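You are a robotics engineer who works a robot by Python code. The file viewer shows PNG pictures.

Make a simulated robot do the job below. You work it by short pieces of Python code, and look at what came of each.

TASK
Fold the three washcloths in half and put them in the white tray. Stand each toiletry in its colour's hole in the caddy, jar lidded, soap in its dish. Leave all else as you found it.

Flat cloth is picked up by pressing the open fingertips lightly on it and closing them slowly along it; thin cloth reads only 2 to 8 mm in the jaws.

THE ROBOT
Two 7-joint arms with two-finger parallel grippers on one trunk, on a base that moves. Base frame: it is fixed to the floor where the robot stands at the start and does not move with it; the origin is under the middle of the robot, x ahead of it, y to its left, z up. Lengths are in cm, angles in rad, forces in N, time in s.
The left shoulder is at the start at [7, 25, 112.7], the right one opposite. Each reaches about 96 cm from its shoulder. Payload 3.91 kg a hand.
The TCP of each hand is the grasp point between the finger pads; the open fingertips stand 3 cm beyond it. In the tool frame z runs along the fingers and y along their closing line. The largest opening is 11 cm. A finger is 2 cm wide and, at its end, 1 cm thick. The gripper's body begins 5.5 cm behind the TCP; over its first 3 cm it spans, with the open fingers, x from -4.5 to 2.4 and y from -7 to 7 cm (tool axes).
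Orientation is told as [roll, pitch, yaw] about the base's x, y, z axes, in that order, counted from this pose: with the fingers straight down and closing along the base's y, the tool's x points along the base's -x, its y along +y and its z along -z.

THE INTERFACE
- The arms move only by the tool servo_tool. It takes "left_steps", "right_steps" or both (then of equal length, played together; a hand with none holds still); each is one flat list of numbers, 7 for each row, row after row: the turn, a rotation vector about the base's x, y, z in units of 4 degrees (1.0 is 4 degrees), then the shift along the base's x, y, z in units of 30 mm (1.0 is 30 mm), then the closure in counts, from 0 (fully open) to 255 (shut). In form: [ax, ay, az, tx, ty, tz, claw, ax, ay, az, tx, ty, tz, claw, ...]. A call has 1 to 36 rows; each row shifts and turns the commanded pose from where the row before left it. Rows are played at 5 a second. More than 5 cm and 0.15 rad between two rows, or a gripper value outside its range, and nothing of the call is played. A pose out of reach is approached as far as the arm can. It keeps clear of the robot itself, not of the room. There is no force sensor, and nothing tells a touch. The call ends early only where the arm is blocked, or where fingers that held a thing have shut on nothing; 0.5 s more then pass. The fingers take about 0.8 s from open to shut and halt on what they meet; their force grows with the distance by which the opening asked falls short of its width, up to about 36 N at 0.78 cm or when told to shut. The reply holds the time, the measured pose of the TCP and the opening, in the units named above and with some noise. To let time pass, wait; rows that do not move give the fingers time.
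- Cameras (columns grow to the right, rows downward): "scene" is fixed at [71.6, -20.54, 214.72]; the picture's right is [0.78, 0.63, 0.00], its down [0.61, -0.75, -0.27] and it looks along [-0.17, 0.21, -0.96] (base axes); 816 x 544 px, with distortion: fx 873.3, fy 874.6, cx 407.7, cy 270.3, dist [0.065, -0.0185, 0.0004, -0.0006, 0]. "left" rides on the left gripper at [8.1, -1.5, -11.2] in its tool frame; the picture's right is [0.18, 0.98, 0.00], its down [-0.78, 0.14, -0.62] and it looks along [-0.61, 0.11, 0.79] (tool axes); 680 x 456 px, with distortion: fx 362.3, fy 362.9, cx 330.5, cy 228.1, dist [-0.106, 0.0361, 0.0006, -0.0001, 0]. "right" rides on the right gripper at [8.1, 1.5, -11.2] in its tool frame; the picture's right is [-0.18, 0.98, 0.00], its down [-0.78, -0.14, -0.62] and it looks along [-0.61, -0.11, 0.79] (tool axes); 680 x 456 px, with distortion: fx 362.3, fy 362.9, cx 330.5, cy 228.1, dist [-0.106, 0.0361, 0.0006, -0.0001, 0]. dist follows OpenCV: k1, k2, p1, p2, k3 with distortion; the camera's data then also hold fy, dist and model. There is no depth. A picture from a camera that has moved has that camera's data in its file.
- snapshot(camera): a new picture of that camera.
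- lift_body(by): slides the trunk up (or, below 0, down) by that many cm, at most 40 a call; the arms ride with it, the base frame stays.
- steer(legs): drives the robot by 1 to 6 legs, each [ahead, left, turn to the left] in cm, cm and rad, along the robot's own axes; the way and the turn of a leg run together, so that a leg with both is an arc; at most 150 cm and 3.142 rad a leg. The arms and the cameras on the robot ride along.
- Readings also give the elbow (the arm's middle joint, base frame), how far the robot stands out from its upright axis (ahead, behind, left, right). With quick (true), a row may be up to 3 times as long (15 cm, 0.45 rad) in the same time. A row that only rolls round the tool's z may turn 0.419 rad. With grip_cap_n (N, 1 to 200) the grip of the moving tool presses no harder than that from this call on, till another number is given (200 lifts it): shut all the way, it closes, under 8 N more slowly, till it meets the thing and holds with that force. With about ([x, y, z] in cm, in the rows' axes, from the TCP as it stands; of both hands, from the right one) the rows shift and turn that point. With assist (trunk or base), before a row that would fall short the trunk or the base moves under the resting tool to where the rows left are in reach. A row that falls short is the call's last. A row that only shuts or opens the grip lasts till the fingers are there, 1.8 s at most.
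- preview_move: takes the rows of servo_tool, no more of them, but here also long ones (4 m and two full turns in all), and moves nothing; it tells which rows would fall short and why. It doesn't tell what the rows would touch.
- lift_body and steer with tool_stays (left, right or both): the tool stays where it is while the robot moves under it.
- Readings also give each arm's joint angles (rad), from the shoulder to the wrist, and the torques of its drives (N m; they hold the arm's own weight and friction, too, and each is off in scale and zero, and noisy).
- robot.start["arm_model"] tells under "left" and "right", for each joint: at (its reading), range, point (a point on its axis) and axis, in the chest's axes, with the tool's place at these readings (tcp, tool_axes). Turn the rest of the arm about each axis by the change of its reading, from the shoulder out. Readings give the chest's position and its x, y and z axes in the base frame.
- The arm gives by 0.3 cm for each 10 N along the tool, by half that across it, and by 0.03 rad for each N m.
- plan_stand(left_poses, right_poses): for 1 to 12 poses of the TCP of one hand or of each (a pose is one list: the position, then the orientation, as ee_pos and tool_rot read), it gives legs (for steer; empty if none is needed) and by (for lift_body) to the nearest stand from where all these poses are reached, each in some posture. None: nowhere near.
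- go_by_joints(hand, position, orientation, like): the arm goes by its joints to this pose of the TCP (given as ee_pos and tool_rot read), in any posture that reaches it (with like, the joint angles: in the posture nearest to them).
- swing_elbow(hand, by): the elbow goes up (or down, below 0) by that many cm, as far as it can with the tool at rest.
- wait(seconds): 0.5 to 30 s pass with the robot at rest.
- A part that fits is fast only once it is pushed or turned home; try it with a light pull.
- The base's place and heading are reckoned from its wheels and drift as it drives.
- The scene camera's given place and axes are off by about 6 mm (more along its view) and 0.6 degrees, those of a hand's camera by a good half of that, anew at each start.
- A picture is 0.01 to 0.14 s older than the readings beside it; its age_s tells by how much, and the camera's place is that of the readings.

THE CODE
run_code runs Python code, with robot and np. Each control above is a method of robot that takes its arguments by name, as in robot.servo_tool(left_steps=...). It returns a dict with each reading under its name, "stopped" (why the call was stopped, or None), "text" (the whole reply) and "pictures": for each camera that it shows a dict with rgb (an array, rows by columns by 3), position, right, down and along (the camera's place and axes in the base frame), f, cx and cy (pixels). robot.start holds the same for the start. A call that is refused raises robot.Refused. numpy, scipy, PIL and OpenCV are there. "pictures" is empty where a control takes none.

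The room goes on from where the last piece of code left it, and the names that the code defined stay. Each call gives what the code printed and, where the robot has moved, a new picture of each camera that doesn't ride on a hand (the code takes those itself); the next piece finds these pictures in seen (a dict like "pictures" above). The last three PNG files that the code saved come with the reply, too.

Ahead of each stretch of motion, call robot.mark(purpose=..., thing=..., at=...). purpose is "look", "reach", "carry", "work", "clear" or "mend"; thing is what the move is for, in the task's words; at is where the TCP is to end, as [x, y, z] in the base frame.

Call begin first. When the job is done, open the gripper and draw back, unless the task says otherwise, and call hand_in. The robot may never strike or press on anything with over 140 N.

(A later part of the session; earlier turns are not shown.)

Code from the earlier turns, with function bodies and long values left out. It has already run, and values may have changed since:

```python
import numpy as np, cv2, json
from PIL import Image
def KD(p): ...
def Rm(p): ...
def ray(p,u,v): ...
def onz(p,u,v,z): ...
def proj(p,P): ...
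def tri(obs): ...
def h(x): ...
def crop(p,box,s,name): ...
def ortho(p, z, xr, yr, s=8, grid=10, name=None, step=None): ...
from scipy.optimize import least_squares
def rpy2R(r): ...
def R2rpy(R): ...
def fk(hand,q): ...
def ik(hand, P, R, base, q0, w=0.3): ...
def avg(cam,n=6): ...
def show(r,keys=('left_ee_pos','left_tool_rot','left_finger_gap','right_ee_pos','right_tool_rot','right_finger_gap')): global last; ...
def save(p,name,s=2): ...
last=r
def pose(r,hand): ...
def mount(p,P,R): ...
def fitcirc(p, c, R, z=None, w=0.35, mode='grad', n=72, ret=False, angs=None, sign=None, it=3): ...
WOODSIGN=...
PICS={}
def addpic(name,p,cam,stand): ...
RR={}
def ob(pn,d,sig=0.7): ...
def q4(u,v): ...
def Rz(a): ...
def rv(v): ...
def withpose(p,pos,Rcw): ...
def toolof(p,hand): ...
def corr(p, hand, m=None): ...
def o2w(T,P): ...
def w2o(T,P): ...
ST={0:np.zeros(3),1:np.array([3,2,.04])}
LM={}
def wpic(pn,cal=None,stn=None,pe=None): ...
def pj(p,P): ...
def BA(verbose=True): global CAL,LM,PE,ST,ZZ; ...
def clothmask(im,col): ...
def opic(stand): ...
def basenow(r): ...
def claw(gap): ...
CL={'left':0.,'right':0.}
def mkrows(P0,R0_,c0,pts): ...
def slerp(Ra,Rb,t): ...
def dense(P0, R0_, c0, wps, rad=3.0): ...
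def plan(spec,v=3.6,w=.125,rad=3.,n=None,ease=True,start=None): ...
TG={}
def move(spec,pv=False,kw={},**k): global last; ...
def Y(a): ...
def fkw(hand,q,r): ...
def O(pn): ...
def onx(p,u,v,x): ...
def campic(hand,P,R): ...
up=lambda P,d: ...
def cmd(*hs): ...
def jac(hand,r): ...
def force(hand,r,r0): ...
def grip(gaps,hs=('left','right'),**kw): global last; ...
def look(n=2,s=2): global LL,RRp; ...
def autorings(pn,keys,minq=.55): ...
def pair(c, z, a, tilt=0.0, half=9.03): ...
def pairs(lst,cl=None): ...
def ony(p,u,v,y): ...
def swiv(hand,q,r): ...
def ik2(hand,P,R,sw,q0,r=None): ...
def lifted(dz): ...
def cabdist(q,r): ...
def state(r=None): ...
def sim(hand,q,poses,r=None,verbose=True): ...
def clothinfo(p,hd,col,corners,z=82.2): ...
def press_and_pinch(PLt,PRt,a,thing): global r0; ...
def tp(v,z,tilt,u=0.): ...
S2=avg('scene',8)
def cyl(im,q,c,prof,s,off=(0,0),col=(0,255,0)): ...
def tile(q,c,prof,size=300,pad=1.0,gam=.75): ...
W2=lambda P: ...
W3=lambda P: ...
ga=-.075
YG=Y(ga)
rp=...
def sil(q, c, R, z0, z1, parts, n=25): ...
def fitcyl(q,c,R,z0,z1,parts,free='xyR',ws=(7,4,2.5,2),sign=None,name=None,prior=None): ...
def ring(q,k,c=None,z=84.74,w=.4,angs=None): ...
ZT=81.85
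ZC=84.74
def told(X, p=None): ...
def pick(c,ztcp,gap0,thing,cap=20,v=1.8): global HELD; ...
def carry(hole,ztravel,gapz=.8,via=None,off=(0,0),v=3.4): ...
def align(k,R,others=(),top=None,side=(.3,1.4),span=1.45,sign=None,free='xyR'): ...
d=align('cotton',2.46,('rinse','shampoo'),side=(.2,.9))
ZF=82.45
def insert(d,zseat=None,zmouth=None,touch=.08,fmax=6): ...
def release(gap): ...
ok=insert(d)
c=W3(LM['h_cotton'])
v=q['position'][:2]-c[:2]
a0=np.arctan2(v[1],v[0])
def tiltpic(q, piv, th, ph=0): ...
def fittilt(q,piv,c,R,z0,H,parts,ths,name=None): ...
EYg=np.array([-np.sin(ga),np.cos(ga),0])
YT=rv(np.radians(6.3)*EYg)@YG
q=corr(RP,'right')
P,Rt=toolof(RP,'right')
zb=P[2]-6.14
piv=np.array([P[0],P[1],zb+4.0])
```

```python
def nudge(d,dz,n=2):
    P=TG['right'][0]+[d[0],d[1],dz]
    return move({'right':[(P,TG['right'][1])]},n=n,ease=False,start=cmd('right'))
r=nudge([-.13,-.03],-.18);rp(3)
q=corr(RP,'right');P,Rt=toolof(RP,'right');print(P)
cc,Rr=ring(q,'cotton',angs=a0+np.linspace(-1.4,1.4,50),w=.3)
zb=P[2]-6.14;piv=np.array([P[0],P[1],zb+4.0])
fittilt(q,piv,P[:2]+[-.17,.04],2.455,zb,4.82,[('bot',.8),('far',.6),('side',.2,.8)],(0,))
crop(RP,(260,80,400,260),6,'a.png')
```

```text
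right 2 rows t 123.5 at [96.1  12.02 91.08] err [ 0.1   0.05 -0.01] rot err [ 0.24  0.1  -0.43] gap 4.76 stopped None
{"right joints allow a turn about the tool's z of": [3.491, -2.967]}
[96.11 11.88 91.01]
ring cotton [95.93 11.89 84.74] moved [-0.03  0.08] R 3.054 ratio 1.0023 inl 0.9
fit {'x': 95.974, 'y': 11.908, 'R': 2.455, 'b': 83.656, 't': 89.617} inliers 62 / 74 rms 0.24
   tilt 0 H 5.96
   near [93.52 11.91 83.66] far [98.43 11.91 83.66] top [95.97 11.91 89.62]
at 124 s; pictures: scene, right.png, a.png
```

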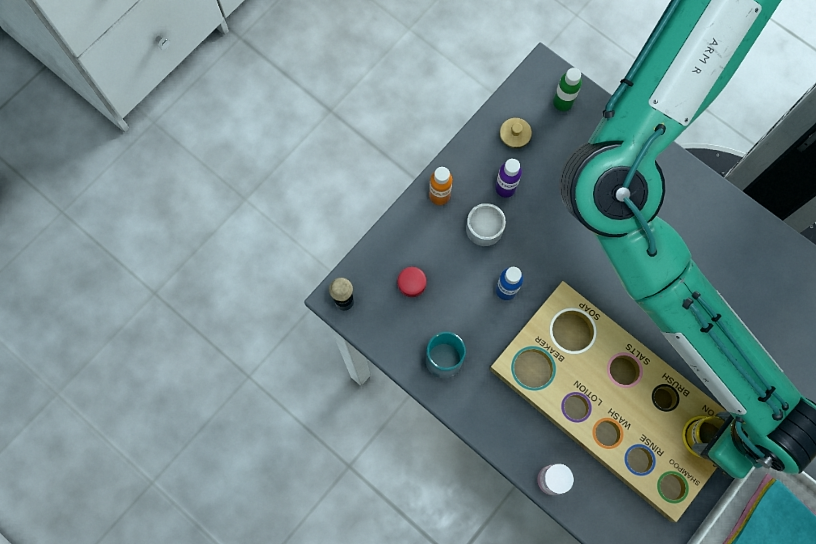

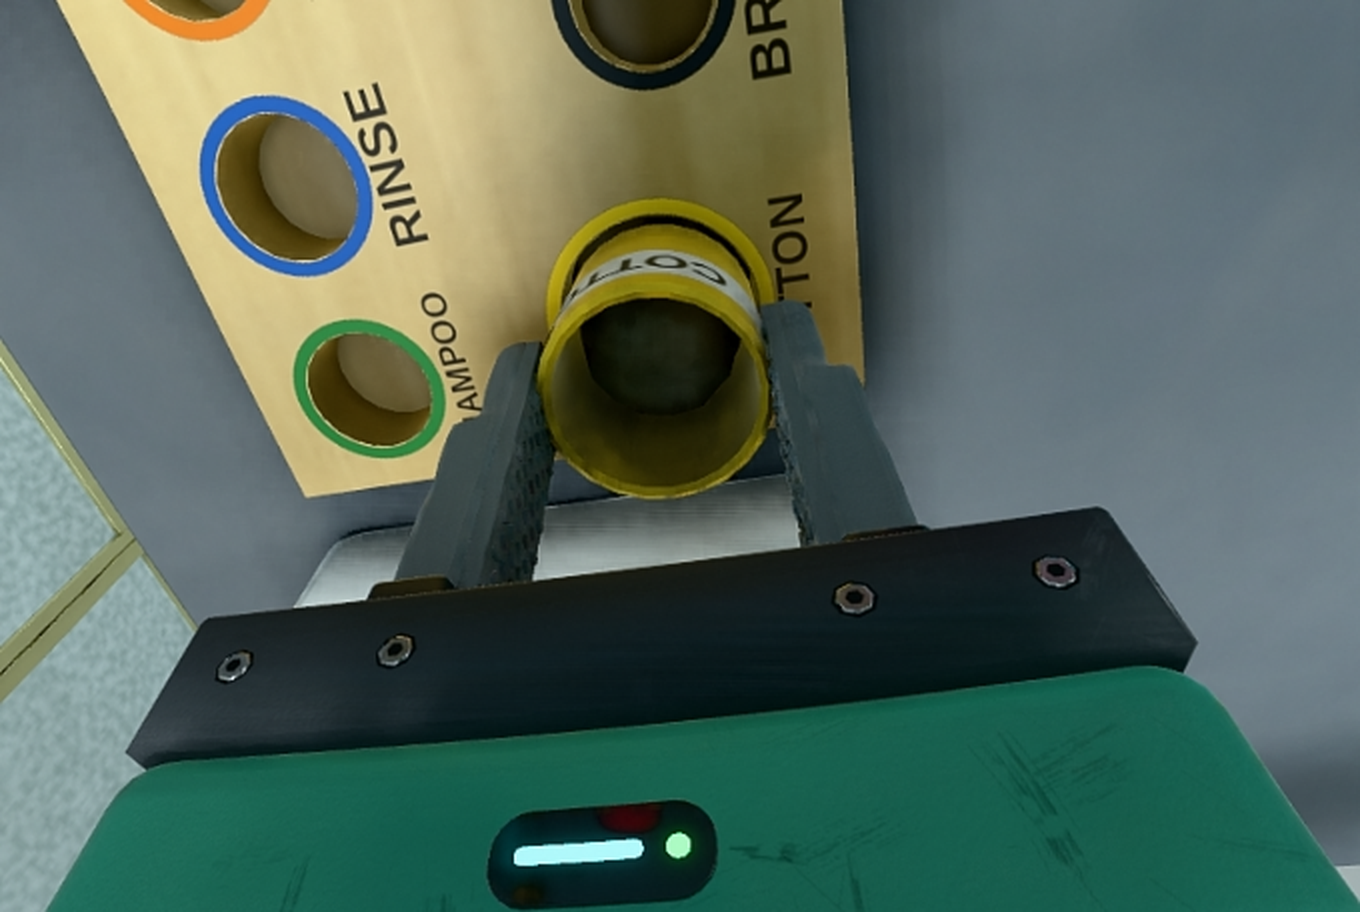

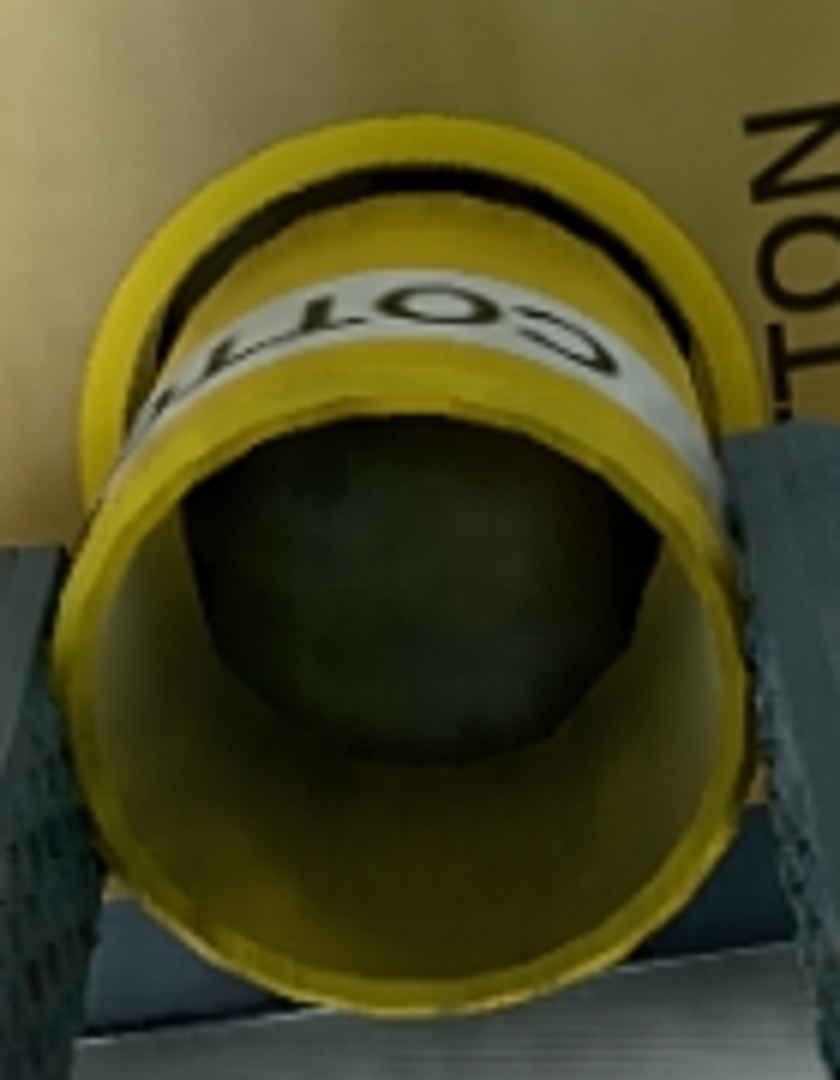

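```python
r0=last
r=nudge([-.05,-.02],-.42);f=force('right',r,r0);print(f)
if f[2]<5:
    r=move({'right':[(up(TG['right'][0],-(84.87-.42-ZF)-.08),YT)]},v=.8,start=cmd('right'));f=force('right',r,r0);print(f)
rp(2);crop(RP,(260,80,400,280),5,'a.png')
```

```text
right 2 rows t 124.3 at [96.02 12.   90.7 ] err [0.07 0.05 0.03] rot err [ 0.24  0.1  -0.43] gap 4.76 stopped None
{"right joints allow a turn about the tool's z of": [3.491, -2.967]}
[ 2.56 -0.29 -0.88]
right 4 rows t 125.4 at [96.15 11.98 88.99] err [0.2  0.03 0.4 ] rot err [ 0.19  0.27 -0.31] gap 4.74 stopped None
{"right joints allow a turn about the tool's z of": [3.491, -2.793]}
[-0.01  2.06 11.26]
at 125 s; pictures: scene, right.png, a.png
```

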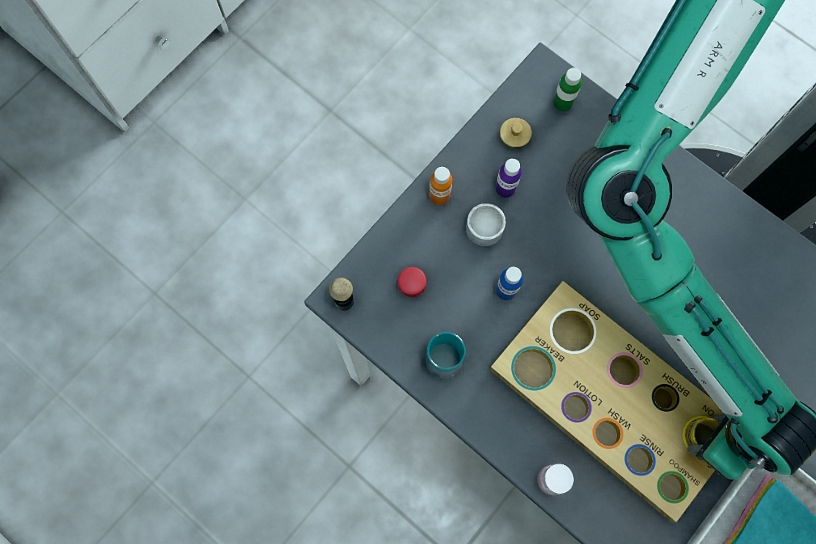

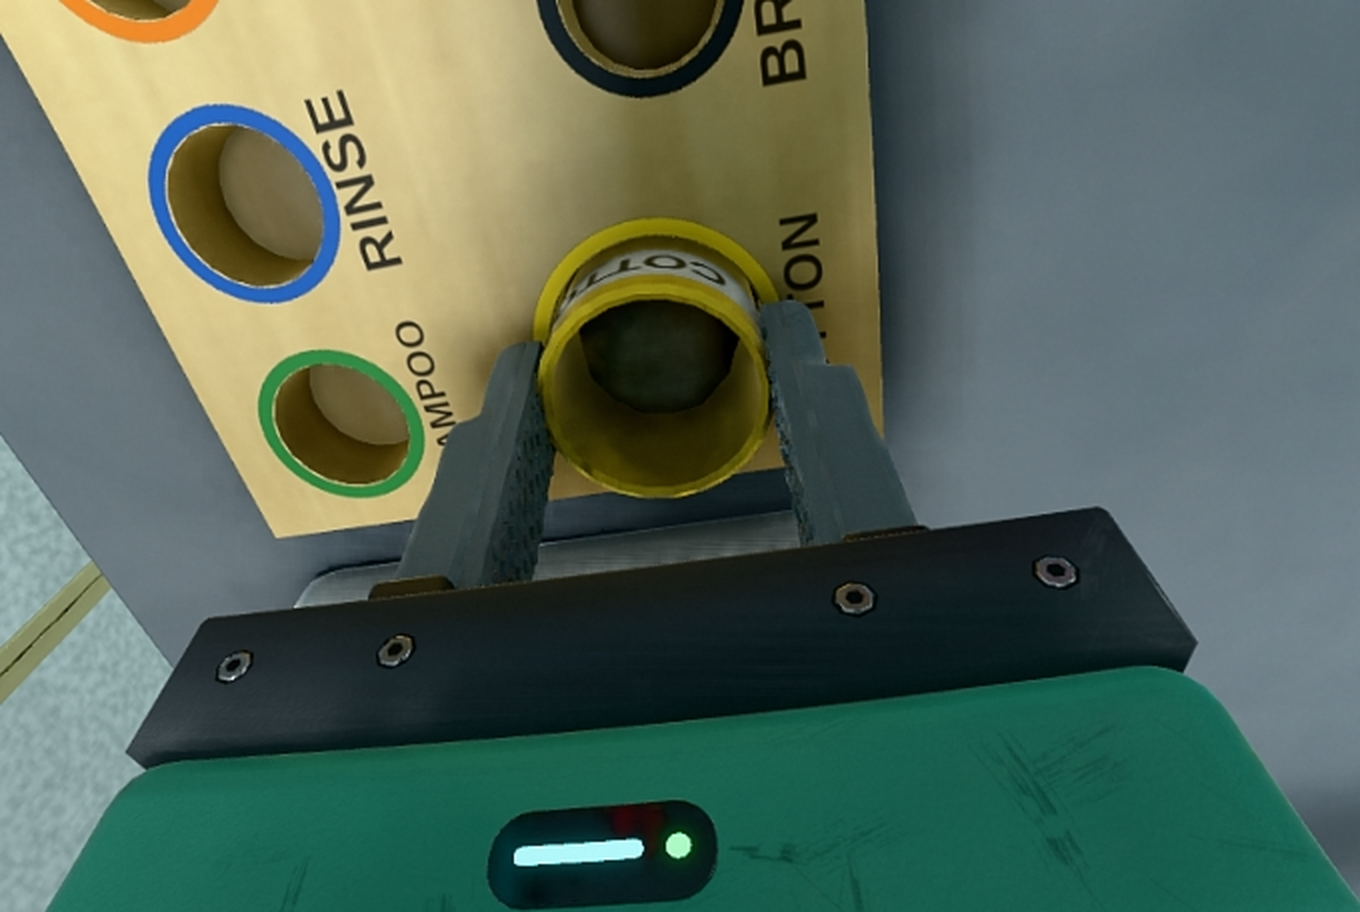

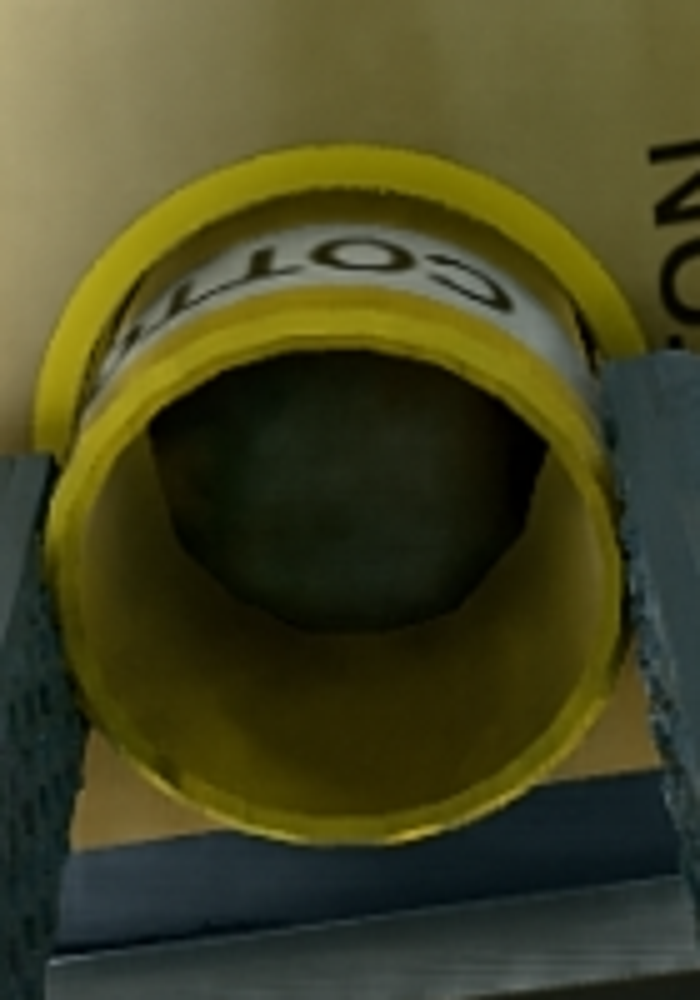

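```python
def depth(pn,k,z0=82.6):
    q=wpic(pn);c,R,s_=fitcirc(q,LM['h_'+k],RR[k]*1.005,sign=WOODSIGN[k],w=.3)
    v=q['position'][:2]-c[:2];a0=np.arctan2(v[1],v[0])
    ci,Ri,_=fitcirc(q,c,R-.41,w=.1,angs=a0+np.linspace(-1,1,30));Rh=np.mean(np.linalg.norm(ci[:2]+Ri*np.c_[np.cos(a0+np.linspace(-1,1,9)),np.sin(a0+np.linspace(-1,1,9))]-c[:2],axis=1))
    print(pn,k,'Rout',round(R,3),'Rin',round(Rh,3),end=' ');fitcyl(q,c,R-.42,c[2],z0,[('far',.35)],free='t',ws=(4,3))
for pn,ks in(('R13',['cotton','shampoo','rinse']),('R14',['beaker','salts']),('R1',['soap','salts','brush','beaker','wash']),('R6',['cotton','salts','brush']),('L6',['cotton','brush']),('L5',['soap','beaker'])):
    for k in ks: depth(pn,k)
```

```text
R13 cotton Rout 3.044 Rin 2.639 fit {'x': 99.28, 'y': 15.25, 'R': 2.624, 'b': 84.741, 't': 82.519} inliers 25 / 25 rms 0.01
R13 shampoo Rout 2.237 Rin 1.807 fit {'x': 99.778, 'y': 6.546, 'R': 1.817, 'b': 84.741, 't': 82.619} inliers 17 / 25 rms 0.29
R13 rinse Rout 2.234 Rin 1.8 fit {'x': 94.001, 'y': 6.742, 'R': 1.814, 'b': 84.741, 't': 82.568} inliers 25 / 25 rms 0.2
R14 beaker Rout 3.325 Rin 2.903 fit {'x': 73.953, 'y': 7.803, 'R': 2.905, 'b': 84.741, 't': 82.543} inliers 25 / 25 rms 0.19
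R14 salts Rout 2.637 Rin 2.256 fit {'x': 84.723, 'y': 16.124, 'R': 2.217, 'b': 84.741, 't': 82.541} inliers 25 / 25 rms 0.03
R1 soap Rout 3.544 Rin 3.142 fit {'x': 75.293, 'y': 16.165, 'R': 3.124, 'b': 84.741, 't': 82.498} inliers 25 / 25 rms 0.18
R1 salts Rout 2.638 Rin 2.252 fit {'x': 84.805, 'y': 16.153, 'R': 2.218, 'b': 84.741, 't': 82.525} inliers 25 / 25 rms 0.02
R1 brush Rout 2.026 Rin 1.675 fit {'x': 91.815, 'y': 16.516, 'R': 1.606, 'b': 84.741, 't': 82.558} inliers 25 / 25 rms 0.01
R1 beaker Rout 3.344 Rin 2.928 fit {'x': 74.008, 'y': 7.813, 'R': 2.924, 'b': 84.741, 't': 82.525} inliers 25 / 25 rms 0.19
R1 wash Rout 2.241 Rin 1.842 fit {'x': 88.197, 'y': 6.932, 'R': 1.821, 'b': 84.741, 't': 82.535} inliers 25 / 25 rms 0.01
R6 cotton Rout 3.073 Rin 2.667 fit {'x': 99.294, 'y': 15.247, 'R': 2.653, 'b': 84.741, 't': 82.495} inliers 25 / 25 rms 0.0
R6 salts Rout 2.641 Rin 2.251 fit {'x': 84.813, 'y': 16.153, 'R': 2.221, 'b': 84.741, 't': 82.52} inliers 25 / 25 rms 0.03
R6 brush Rout 2.022 Rin 1.673 fit {'x': 91.824, 'y': 16.515, 'R': 1.602, 'b': 84.741, 't': 82.556} inliers 25 / 25 rms 0.02
L6 cotton Rout 3.055 Rin 2.652 fit {'x': 99.284, 'y': 15.267, 'R': 2.635, 'b': 84.741, 't': 82.507} inliers 25 / 25 rms 0.01
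L6 brush Rout 2.022 Rin 1.652 fit {'x': 91.825, 'y': 16.514, 'R': 1.602, 'b': 84.741, 't': 82.561} inliers 25 / 25 rms 0.02
L5 soap Rout 3.537 Rin 3.155 fit {'x': 75.287, 'y': 16.201, 'R': 3.117, 'b': 84.741, 't': 82.518} inliers 25 / 25 rms 0.0
L5 beaker Rout 3.345 Rin 2.926 fit {'x': 73.99, 'y': 7.841, 'R': 2.925, 'b': 84.741, 't': 82.523} inliers 25 / 25 rms 0.04
at 125 s; pictures: none, as the robot has not moved
```

```python
ZF=82.54
robot.mark(purpose='clear',thing='cotton jar',at=[96,12,95]);release(6.0)
P0=TG['right'][0]
r=move({'right':[(up(P0,4.5),YG,claw(6))]},v=2.2,start=cmd('right'));RJ=rp(3,'a.png')
q=corr(RJ,'right');cc,_=ring(q,'cotton',angs=a0+np.linspace(-1.2,1.2,50),w=.3);ring(q,'rinse');ring(q,'shampoo')
xj=fitcyl(q,cc,2.46,ZC,87.36,[('far',.9)],free='xyt',ws=(5,3,2))
g=W3(LM['green']);print(g)
def reach(c,zpre,gap,ztravel,thing,via=None,zg=None):
    P=told([c[0],c[1],zpre]);P0=TG['right'][0];w=[]
    if P0[2]<ztravel-.5:w.append(([P0[0],P0[1],ztravel],YG,None))
    w+=[(np.array(x,float),YG,claw(gap)) for x in(via or [])]
    if ztravel>P[2]+.5:w.append(([P[0],P[1],ztravel],YG,claw(gap)))
    w.append((P,YG,claw(gap)))
    r=move({'right':w},pv=True,v=4,rad=3,start=cmd('right'))
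    if 'every row' in r['text']:
        robot.mark(purpose='reach',thing=thing,at=[float(P[0]),float(P[1]),float(zg or zpre)])
        r=move({'right':w},v=4,rad=3,start=cmd('right'));rp(3)
    return r
r=reach(g,95.3,5.5,95.5,'green shampoo bottle',via=[[62,40,96]],zg=87.7);state()
```

```text
right t 126.4 at [96.05, 12.01, 88.58] gap 6.05 stopped None
right 4 rows t 128.0 at [95.96 11.99 93.02] err [ 0.01  0.04 -0.07] rot err [ 0.15  0.39 -0.29] gap 6.05 stopped None
{"right joints allow a turn about the tool's z of": [3.665, -2.967]}
ring cotton [95.87 11.86 84.74] moved [-0.08  0.05] R 3.052 ratio 1.0015 inl 1.0
ring rinse [90.21  3.62 84.74] moved [-0.09  0.09] R 2.23 ratio 1.0058 inl 1.0
ring shampoo [95.98  3.16 84.74] moved [-0.1   0.08] R 2.236 ratio 1.0061 inl 1.0
fit {'x': 95.838, 'y': 11.854, 'R': 2.46, 'b': 84.74, 't': 87.698} inliers 24 / 25 rms 0.04
[49.46 45.98 91.1 ]
17 rows every row is in reach
right 17 rows t 132.5 at [49.44 46.17 95.29] err [-0.02  0.06 -0.08] rot err [ 0.12  0.11 -0.17] gap 5.45 stopped None
{"right joints allow a turn about the tool's z of": [3.316, -2.618]}
qL [-0.25  0.29  0.26  2.25  0.38 -1.89 -1.56] elbow [125.6, 56.69, 103.1] swivel -65 cab 29.4 | qR [ 1.01  1.52 -2.19  2.42  0.48 -0.94 -0.3 ] [23.2, 57.8, 137.7] chest [88.55, 60.06, 140.58] [88.81, 60.5, -1.678]
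at 133 s; pictures: scene, a.png, right.png
```

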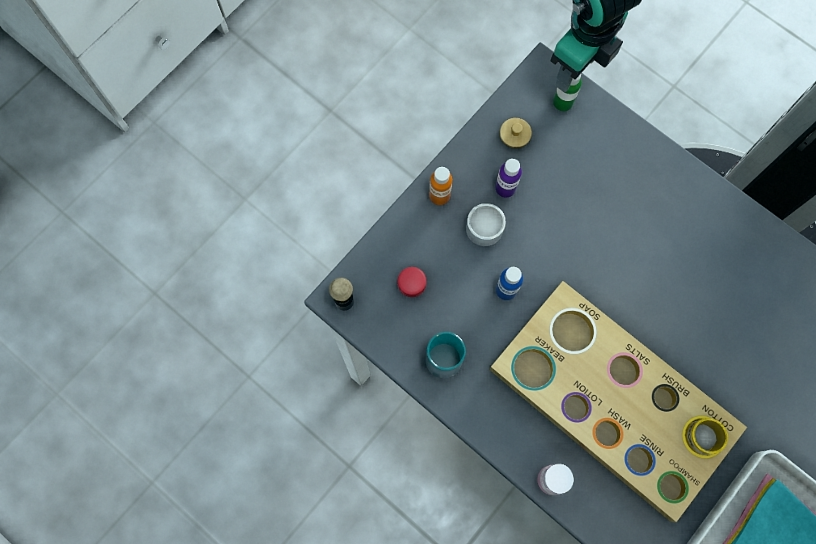

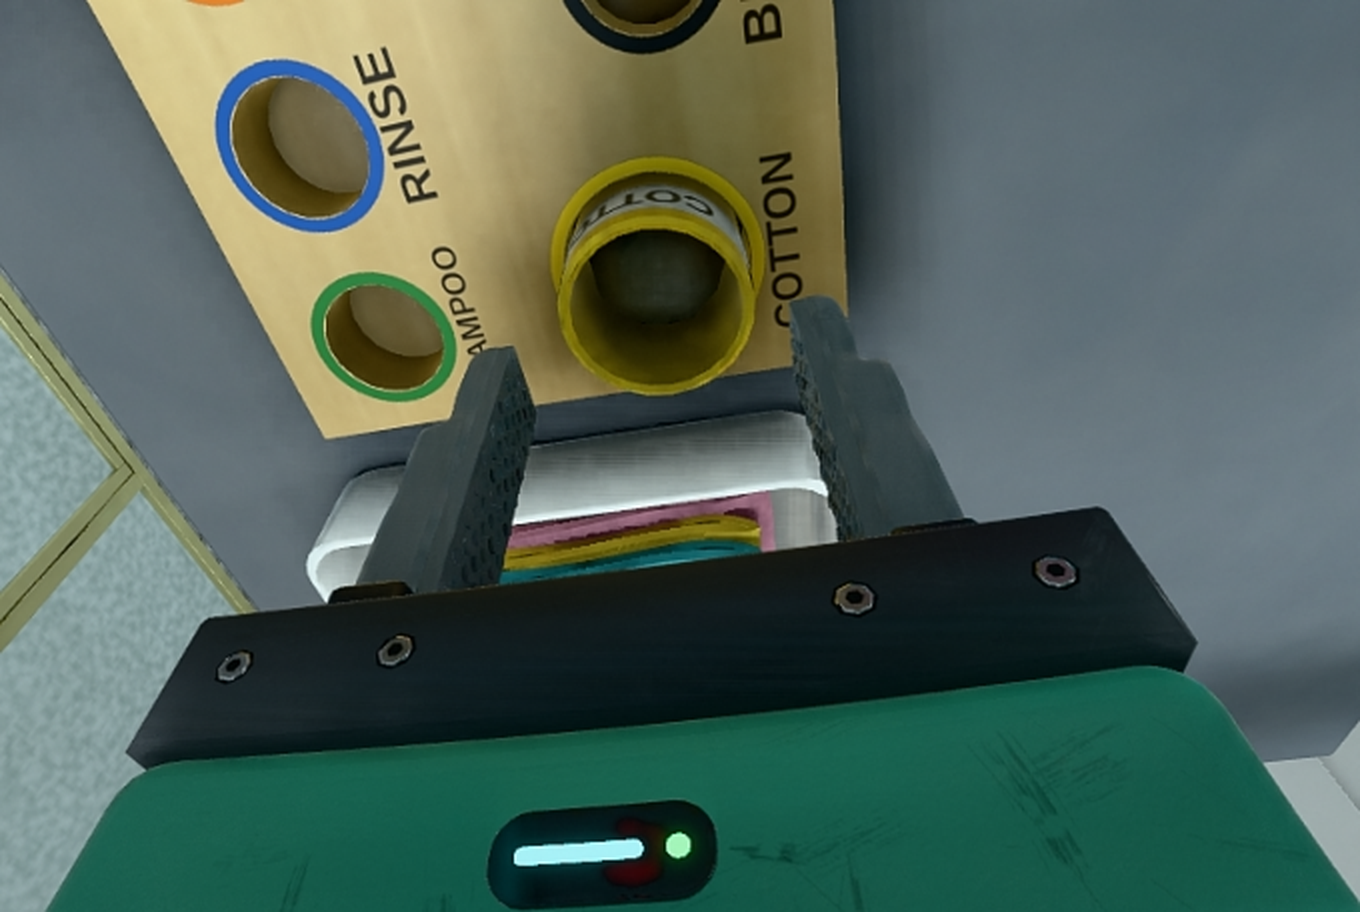

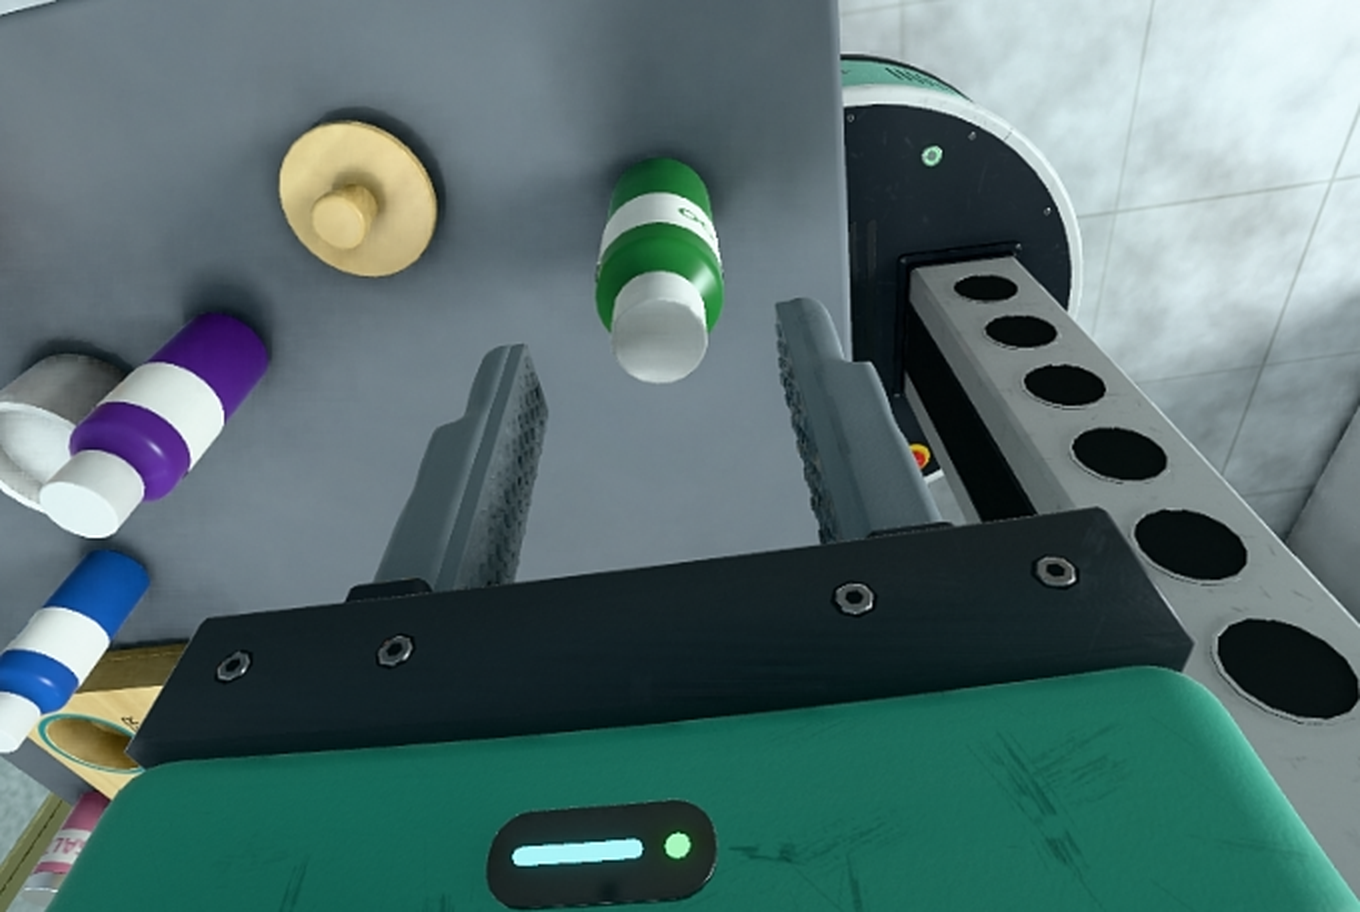

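```python
def vert(q,top,bot):
    T=onz(q,h(top[0]),h(top[1]),ZC);o,d=ray(q,h(bot[0]),h(bot[1]));t=(T[:2]-o[:2])@d[:2]/(d[:2]@d[:2]);B=o+t*d;return T,B,T[2]-B[2]
print(vert(O('R5'),(373,449),(386,417)));print(vert(O('L11'),(1297,501),(1233,437)));print(vert(O('L5'),(996,398),(977,367)));print(vert(O('L6'),(1070,212),(1041,190)))
crop(PICS['L11']['p'],(590,195,680,275),10,'b.png')
q=corr(RP,'right');RG=RP
xb=fitcyl(q,g,1.68,ZT,88,[('bot',),('side',.4,2.2),('side',5.0,5.9)],name='a.png')
xc=fitcyl(q,(xb['x'],xb['y']),1.17,89.5,91.15,[('far',.9)],free='Rt')
print(toolof(RP,'right')[0])
```

```text
(array([66.24, 19.57, 84.74]), array([66.14, 19.49, 82.07]), np.float64(2.666655400293962))
(array([100.  ,  16.57,  84.74]), array([100.03,  16.55,  82.07]), np.float64(2.6661993447463033))
(array([66.06, 18.84, 84.74]), array([66.09, 18.81, 81.96]), np.float64(2.779753364479575))
(array([99.89, 16.18, 84.74]), array([99.89, 16.18, 81.95]), np.float64(2.790813324315309))
fit {'x': 49.496, 'y': 46.129, 'R': 1.689, 'b': 81.85, 't': 88.0} inliers 60 / 73 rms 0.21
fit {'x': 49.496, 'y': 46.129, 'R': 1.089, 'b': 89.5, 't': 91.328} inliers 21 / 25 rms 0.43
[49.44 46.04 95.22]
at 133 s; pictures: b.png, a.png
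```

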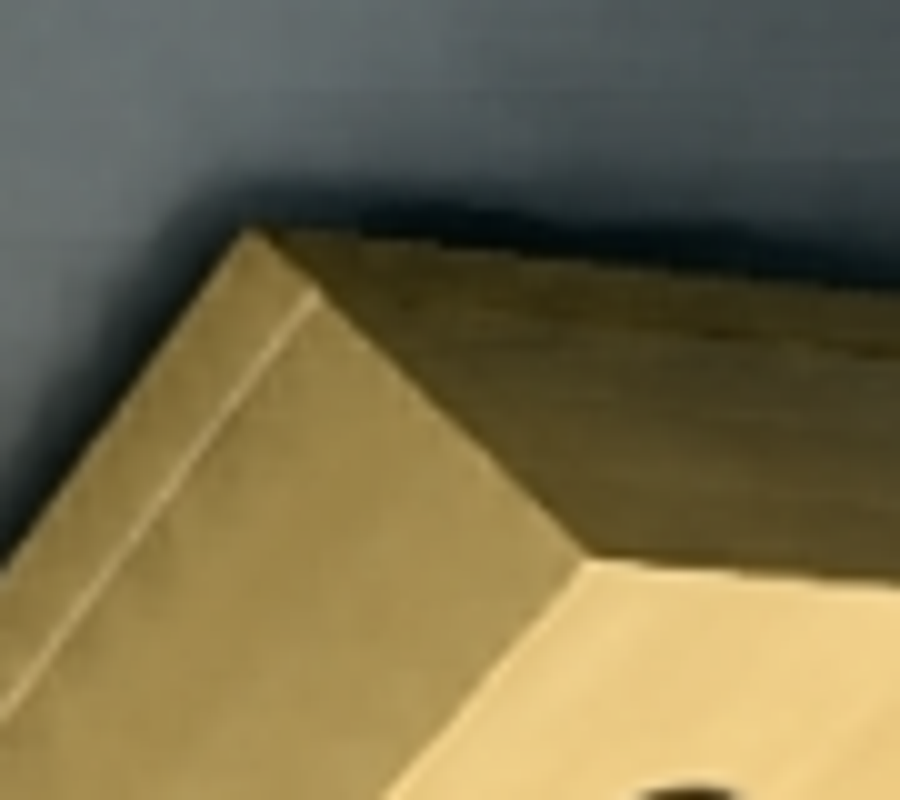

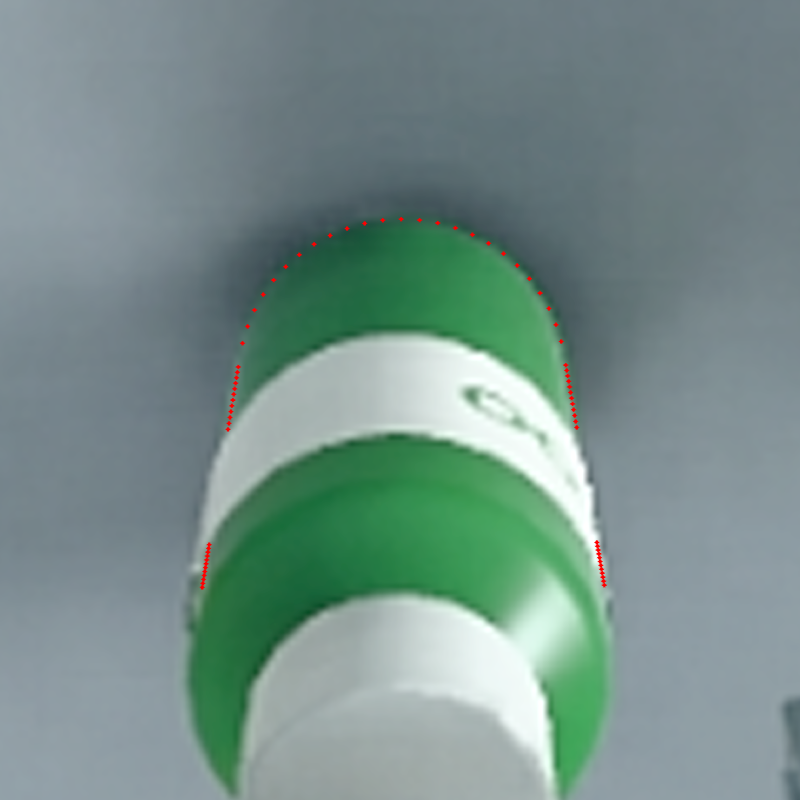

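```python
ZT=81.9
def heldfit(c,R,parts,name='a.png',free='xyR',sign=None):
    q=corr(HELD['p'],'right');P,Rt=toolof(HELD['p'],'right')
    x=fitcyl(q,c,R,ZT,ZT+5,parts,free=free,ws=(5,3,2),name=name,sign=sign)
    HELD['b']=Rt.T@(np.array([x['x'],x['y'],ZT])-P);HELD['R']=x['R'];HELD['off']=np.array([x['x'],x['y']])-P[:2];print('off',HELD['off']);return x
HO=np.array([-.06,.1,0])
def check(k,span=1.3,others=(),name='a.png'):
    q=corr(RP,'right');P,Rt=toolof(RP,'right');B=P+Rt@HELD['b'];c=W3(LM['h_'+k])+HO
    for o in others: ring(q,o)
    v=q['position'][:2]-c[:2];a0=np.arctan2(v[1],v[0])
    cc,Rr=ring(q,k,c=c,angs=a0+np.linspace(-span,span,50),w=.25)
    # the same arc with the radius held
    d=cc[:2]-B[:2];d2=d+(Rr-RR[k]*1.005)*np.array([np.cos(a0),np.sin(a0)])*.8
    print('bottom',B,'-> shift',d,'with known radius',d2)
    A=np.linspace(0,2*np.pi,60);uv=pj(q,cc+Rr*np.c_[np.cos(A),np.sin(A),0*A]);m=uv.mean(0);w=1.5*np.ptp(uv[:,0]);s=900/w;off=m-w/2
    M=np.array([[s,0,(.5-off[0])*s-.5],[0,s,(.5-off[1])*s-.5]]);im=cv2.warpAffine(q['rgb'],M,(900,700),flags=cv2.INTER_CUBIC);im=np.clip(255*(im/255.)**.6,0,255).astype('u1')
    ub=pj(q,B+HELD['R']*np.c_[np.cos(A),np.sin(A),0*A])
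    for pts,col in((uv,(255,0,0)),(ub,(0,255,255))):
        for u,v_ in (pts-off+.5)*s-.5:cv2.circle(im,(int(u*16),int(v_*16)),24,col,-1,cv2.LINE_AA,4)
    Image.fromarray(im).save(name);HELD['zb']=B[2];return (d+d2)/2
r=pick((xb['x'],xb['y']),87.6,5.5,'green',cap=25,v=2.4)
x=heldfit((xb['x'],xb['y']),1.69,[('bot',),('side',.3,1.8)],name='b.png')
if 3.0<HELD['gap']<3.6 and np.linalg.norm(HELD['off'])<.4:
    hole=W3(LM['h_shampoo'])+HO
    robot.mark(purpose='carry',thing='green shampoo bottle',at=[float(hole[0]),float(hole[1]),88.3])
    r=carry(hole,94.5,gapz=.45,off=HELD['off']);d=check('shampoo',others=('rinse',))
```

```text
right 5 rows t 134.0 at [49.58 46.21 87.71] err [ 0.08 -0.05  0.04] rot err [ 0.12  0.11 -0.29] gap 5.45 stopped None
{"right joints allow a turn about the tool's z of": [3.316, -2.967]}
right t 134.9 at [49.56, 46.2, 87.67] gap 3.31 stopped None
held 5.70888740547673 tcp [49.56 46.08 87.61]
fit {'x': 49.443, 'y': 46.085, 'R': 1.702, 'b': 81.9, 't': 86.9} inliers 48 / 49 rms 0.04
off [-0.12  0.  ]
25 rows every row is in reach
right 25 rows t 139.7 at [87.74 11.32 94.5 ] err [-8.39  8.01  3.53] rot err [ 0.02  0.29 -0.  ] gap 0.0 stopped stopped in row 20 (right hand): the held thing left the tool; the commanded pose is now the measured one
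{"right joints allow a turn about the tool's z of": [3.84, -2.967], 'stopped in row 20 (right hand)': 'the held thing left the tool; the commanded pose is now the measured one'}
ring rinse [90.36  3.17 84.74] moved [ 0.06 -0.36] R 2.232 ratio 1.007 inl 1.0
ring shampoo [96.16  2.83 84.74] moved [ 0.15 -0.36] R 2.244 ratio 1.0096 inl 0.9
bottom [87.58 11.19 88.72] -> shift [ 8.59 -8.37] with known radius [ 8.58 -8.36]
at 140 s; pictures: scene, b.png, right.png, a.png
```

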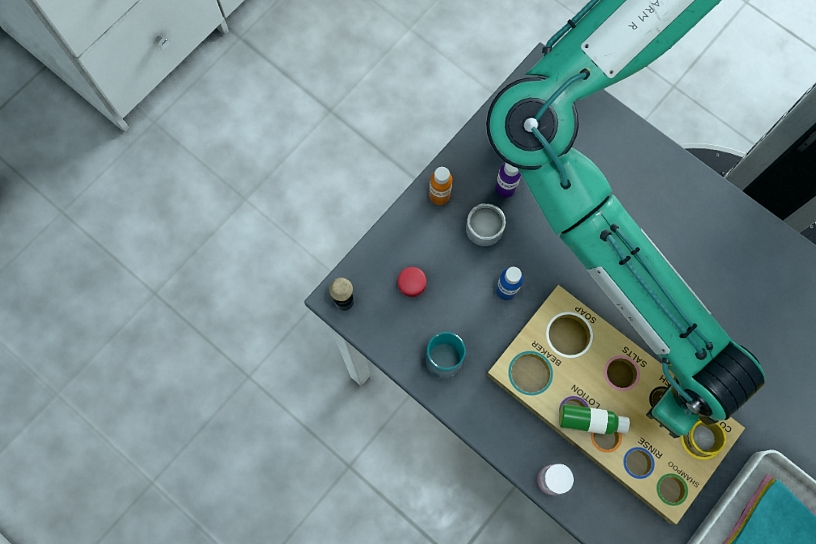

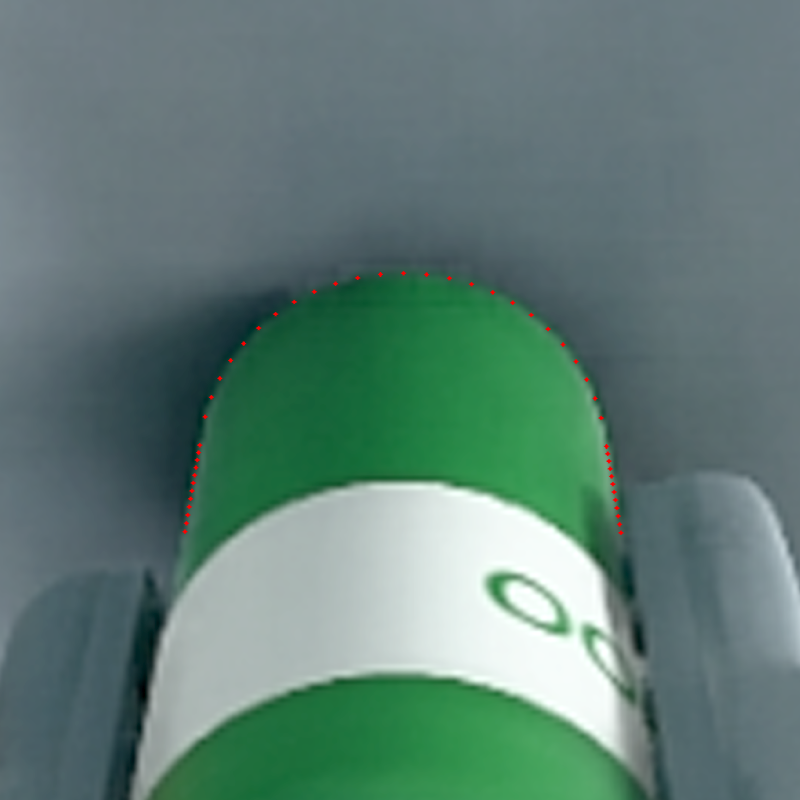

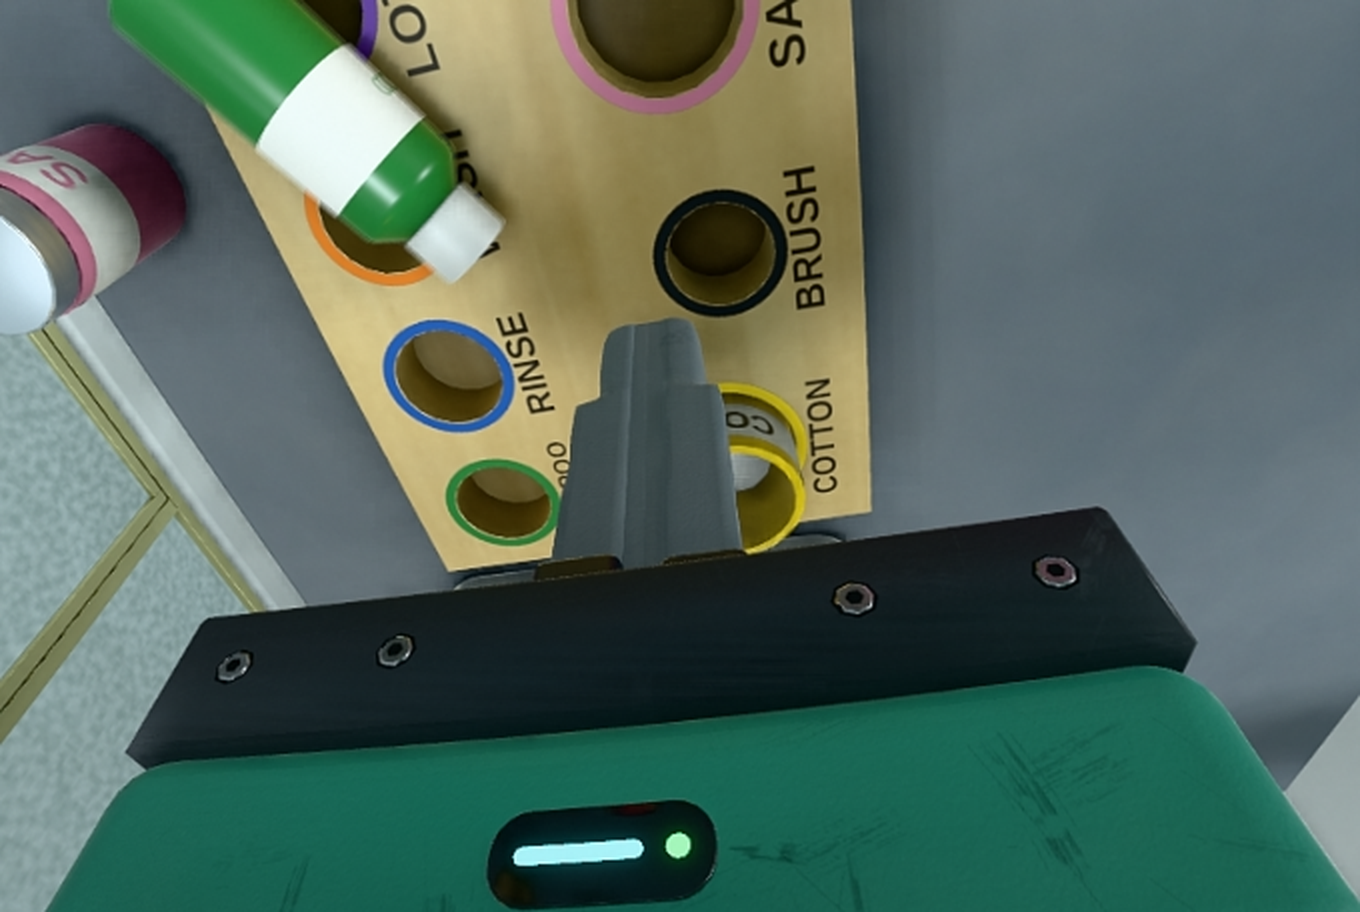

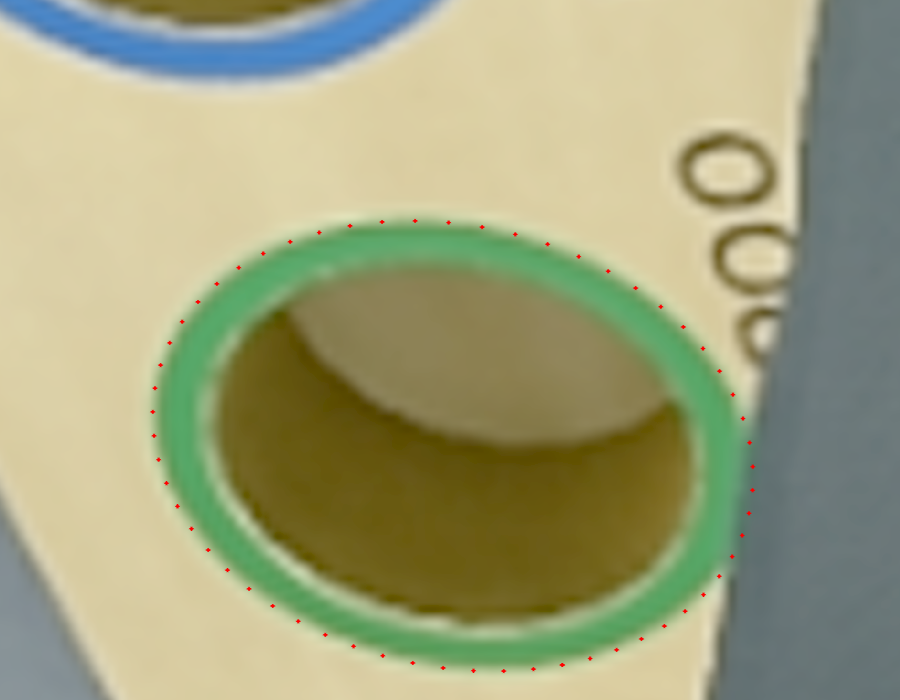

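```python
CL['right']=255.
S3=avg('scene',6);RD=RP
def scenepic(p): q=dict(wpic('S'));q['rgb']=p['rgb'];return q
def caddyshift(p,keys,guess):
    qa,qb=scenepic(S2),scenepic(p);A=[];B=[]
    for k in keys:
        a,_,_=fitcirc(qa,LM0['h_'+k],RR[k]*1.008,sign=WOODSIGN[k],w=.25);b,R,s_=fitcirc(qb,guess(k),RR[k]*1.008,sign=WOODSIGN[k],w=.35);print(k,(b-a)[:2],round(R/RR[k],3),round(s_,2))
        if s_>.6:A.append(a);B.append(b)
    A,B=np.array(A),np.array(B);s_=least_squares(lambda T:(o2w(T,A)-B)[:,:2].ravel(),[0,0,0]);print('caddy moved',s_.x[:2],np.degrees(s_.x[2]),'res',np.abs(s_.fun).max());return s_.x
LM0={k:v.copy() for k,v in LM.items()}
Tc=caddyshift(S3,['soap','beaker','salts','rinse','shampoo'],lambda k:LM0['h_'+k]+[.05 if LM0['h_'+k][1]<10 else -.1,-.35-.017*(99-LM0['h_'+k][0]),0])
for k in LM0:
    if k.startswith('h_'):LM[k]=o2w(Tc,LM0[k])
q=corr(RD,'right')
for k in('brush','rinse','shampoo'):ring(q,k)
q3=scenepic(S3);q3=withpose(q3,w2o(ST[3],q3['position']),Rz(-ST[3][2])@Rm(q3).T)
Image.fromarray(np.hstack([ortho(qq,ZC+1.7,(70,92),(-6,14),36,grid=2) for qq in(q3,q)])).save('a.png')
print(last['right_joint angles'],last['right_elbow'])
```

```text
soap [-0.07 -0.84] 1.005 0.94
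beaker [ 0.1  -0.86] 1.006 0.99
salts [-0.08 -0.64] 1.007 0.96
rinse [ 0.11 -0.46] 1.006 0.97
shampoo [ 0.12 -0.34] 1.005 0.99
caddy moved [-0.15 -0.74] 1.1625585406634107 res 0.0046069140874891445
ring brush [88.44 12.98 84.74] moved [-0.01  0.08] R 2.032 ratio 1.0154 inl 1.0
ring rinse [90.36  3.17 84.74] moved [-0.04  0.11] R 2.232 ratio 1.0069 inl 1.0
ring shampoo [96.15  2.83 84.74] moved [-0.03  0.09] R 2.233 ratio 1.0047 inl 0.9
[1.127, 0.201, -1.74, 1.567, 1.122, -1.333, -0.143] [53.21, 21.2, 123.31]
at 140 s; pictures: a.png
```

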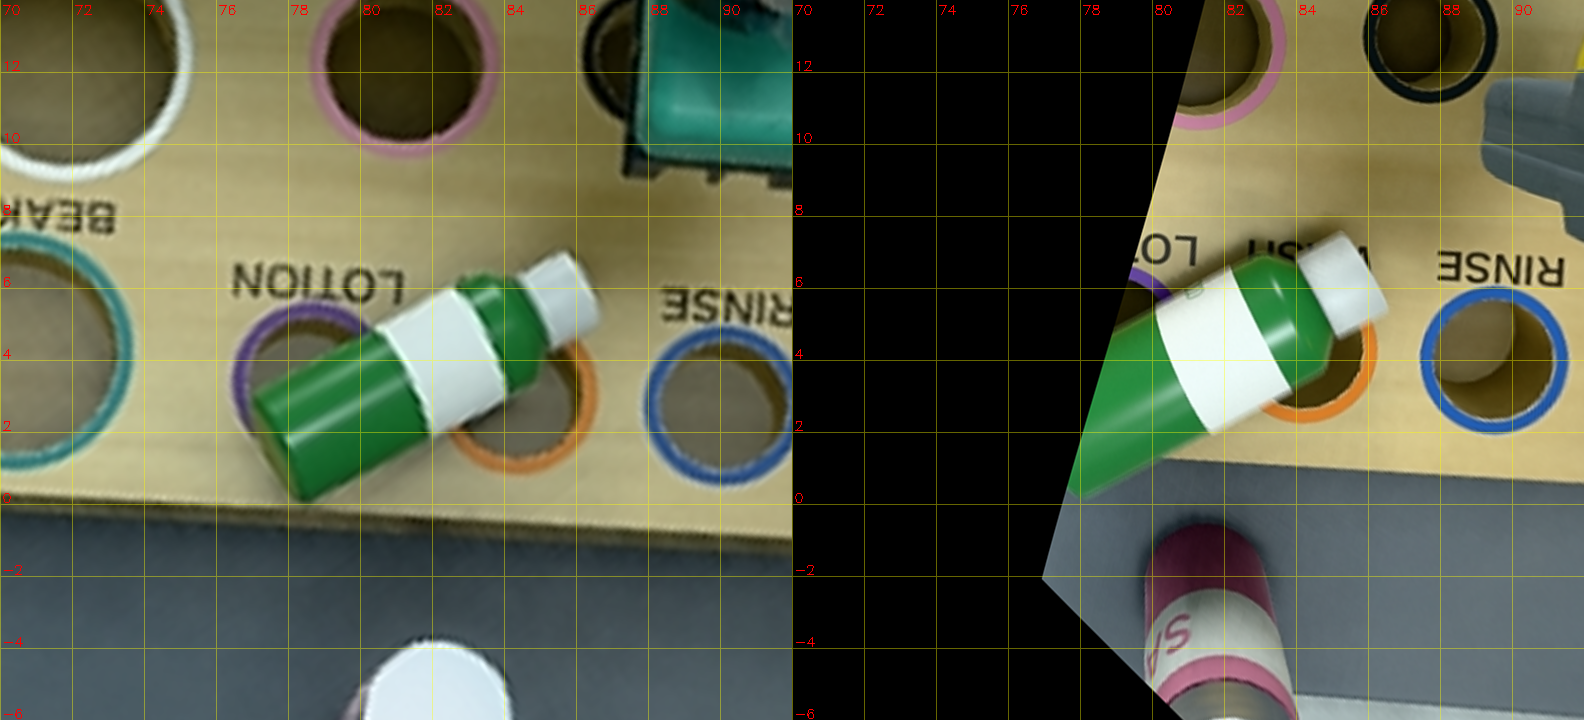

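```python
S3=avg('scene',6);RD2=avg('right',3);q=corr(RD2,'right')
def scene3(p): q3=scenepic(p);return withpose(q3,w2o(ST[3],q3['position']),Rz(-ST[3][2])@Rm(q3).T)
Image.fromarray(np.hstack([ortho(qq,ZC+1.7,(70,92),(-6,14),36,grid=2) for qq in(scene3(S3),q)])).save('a.png');save(RD2,'right.png')
```

```text
at 140 s; pictures: a.png, right.png
```

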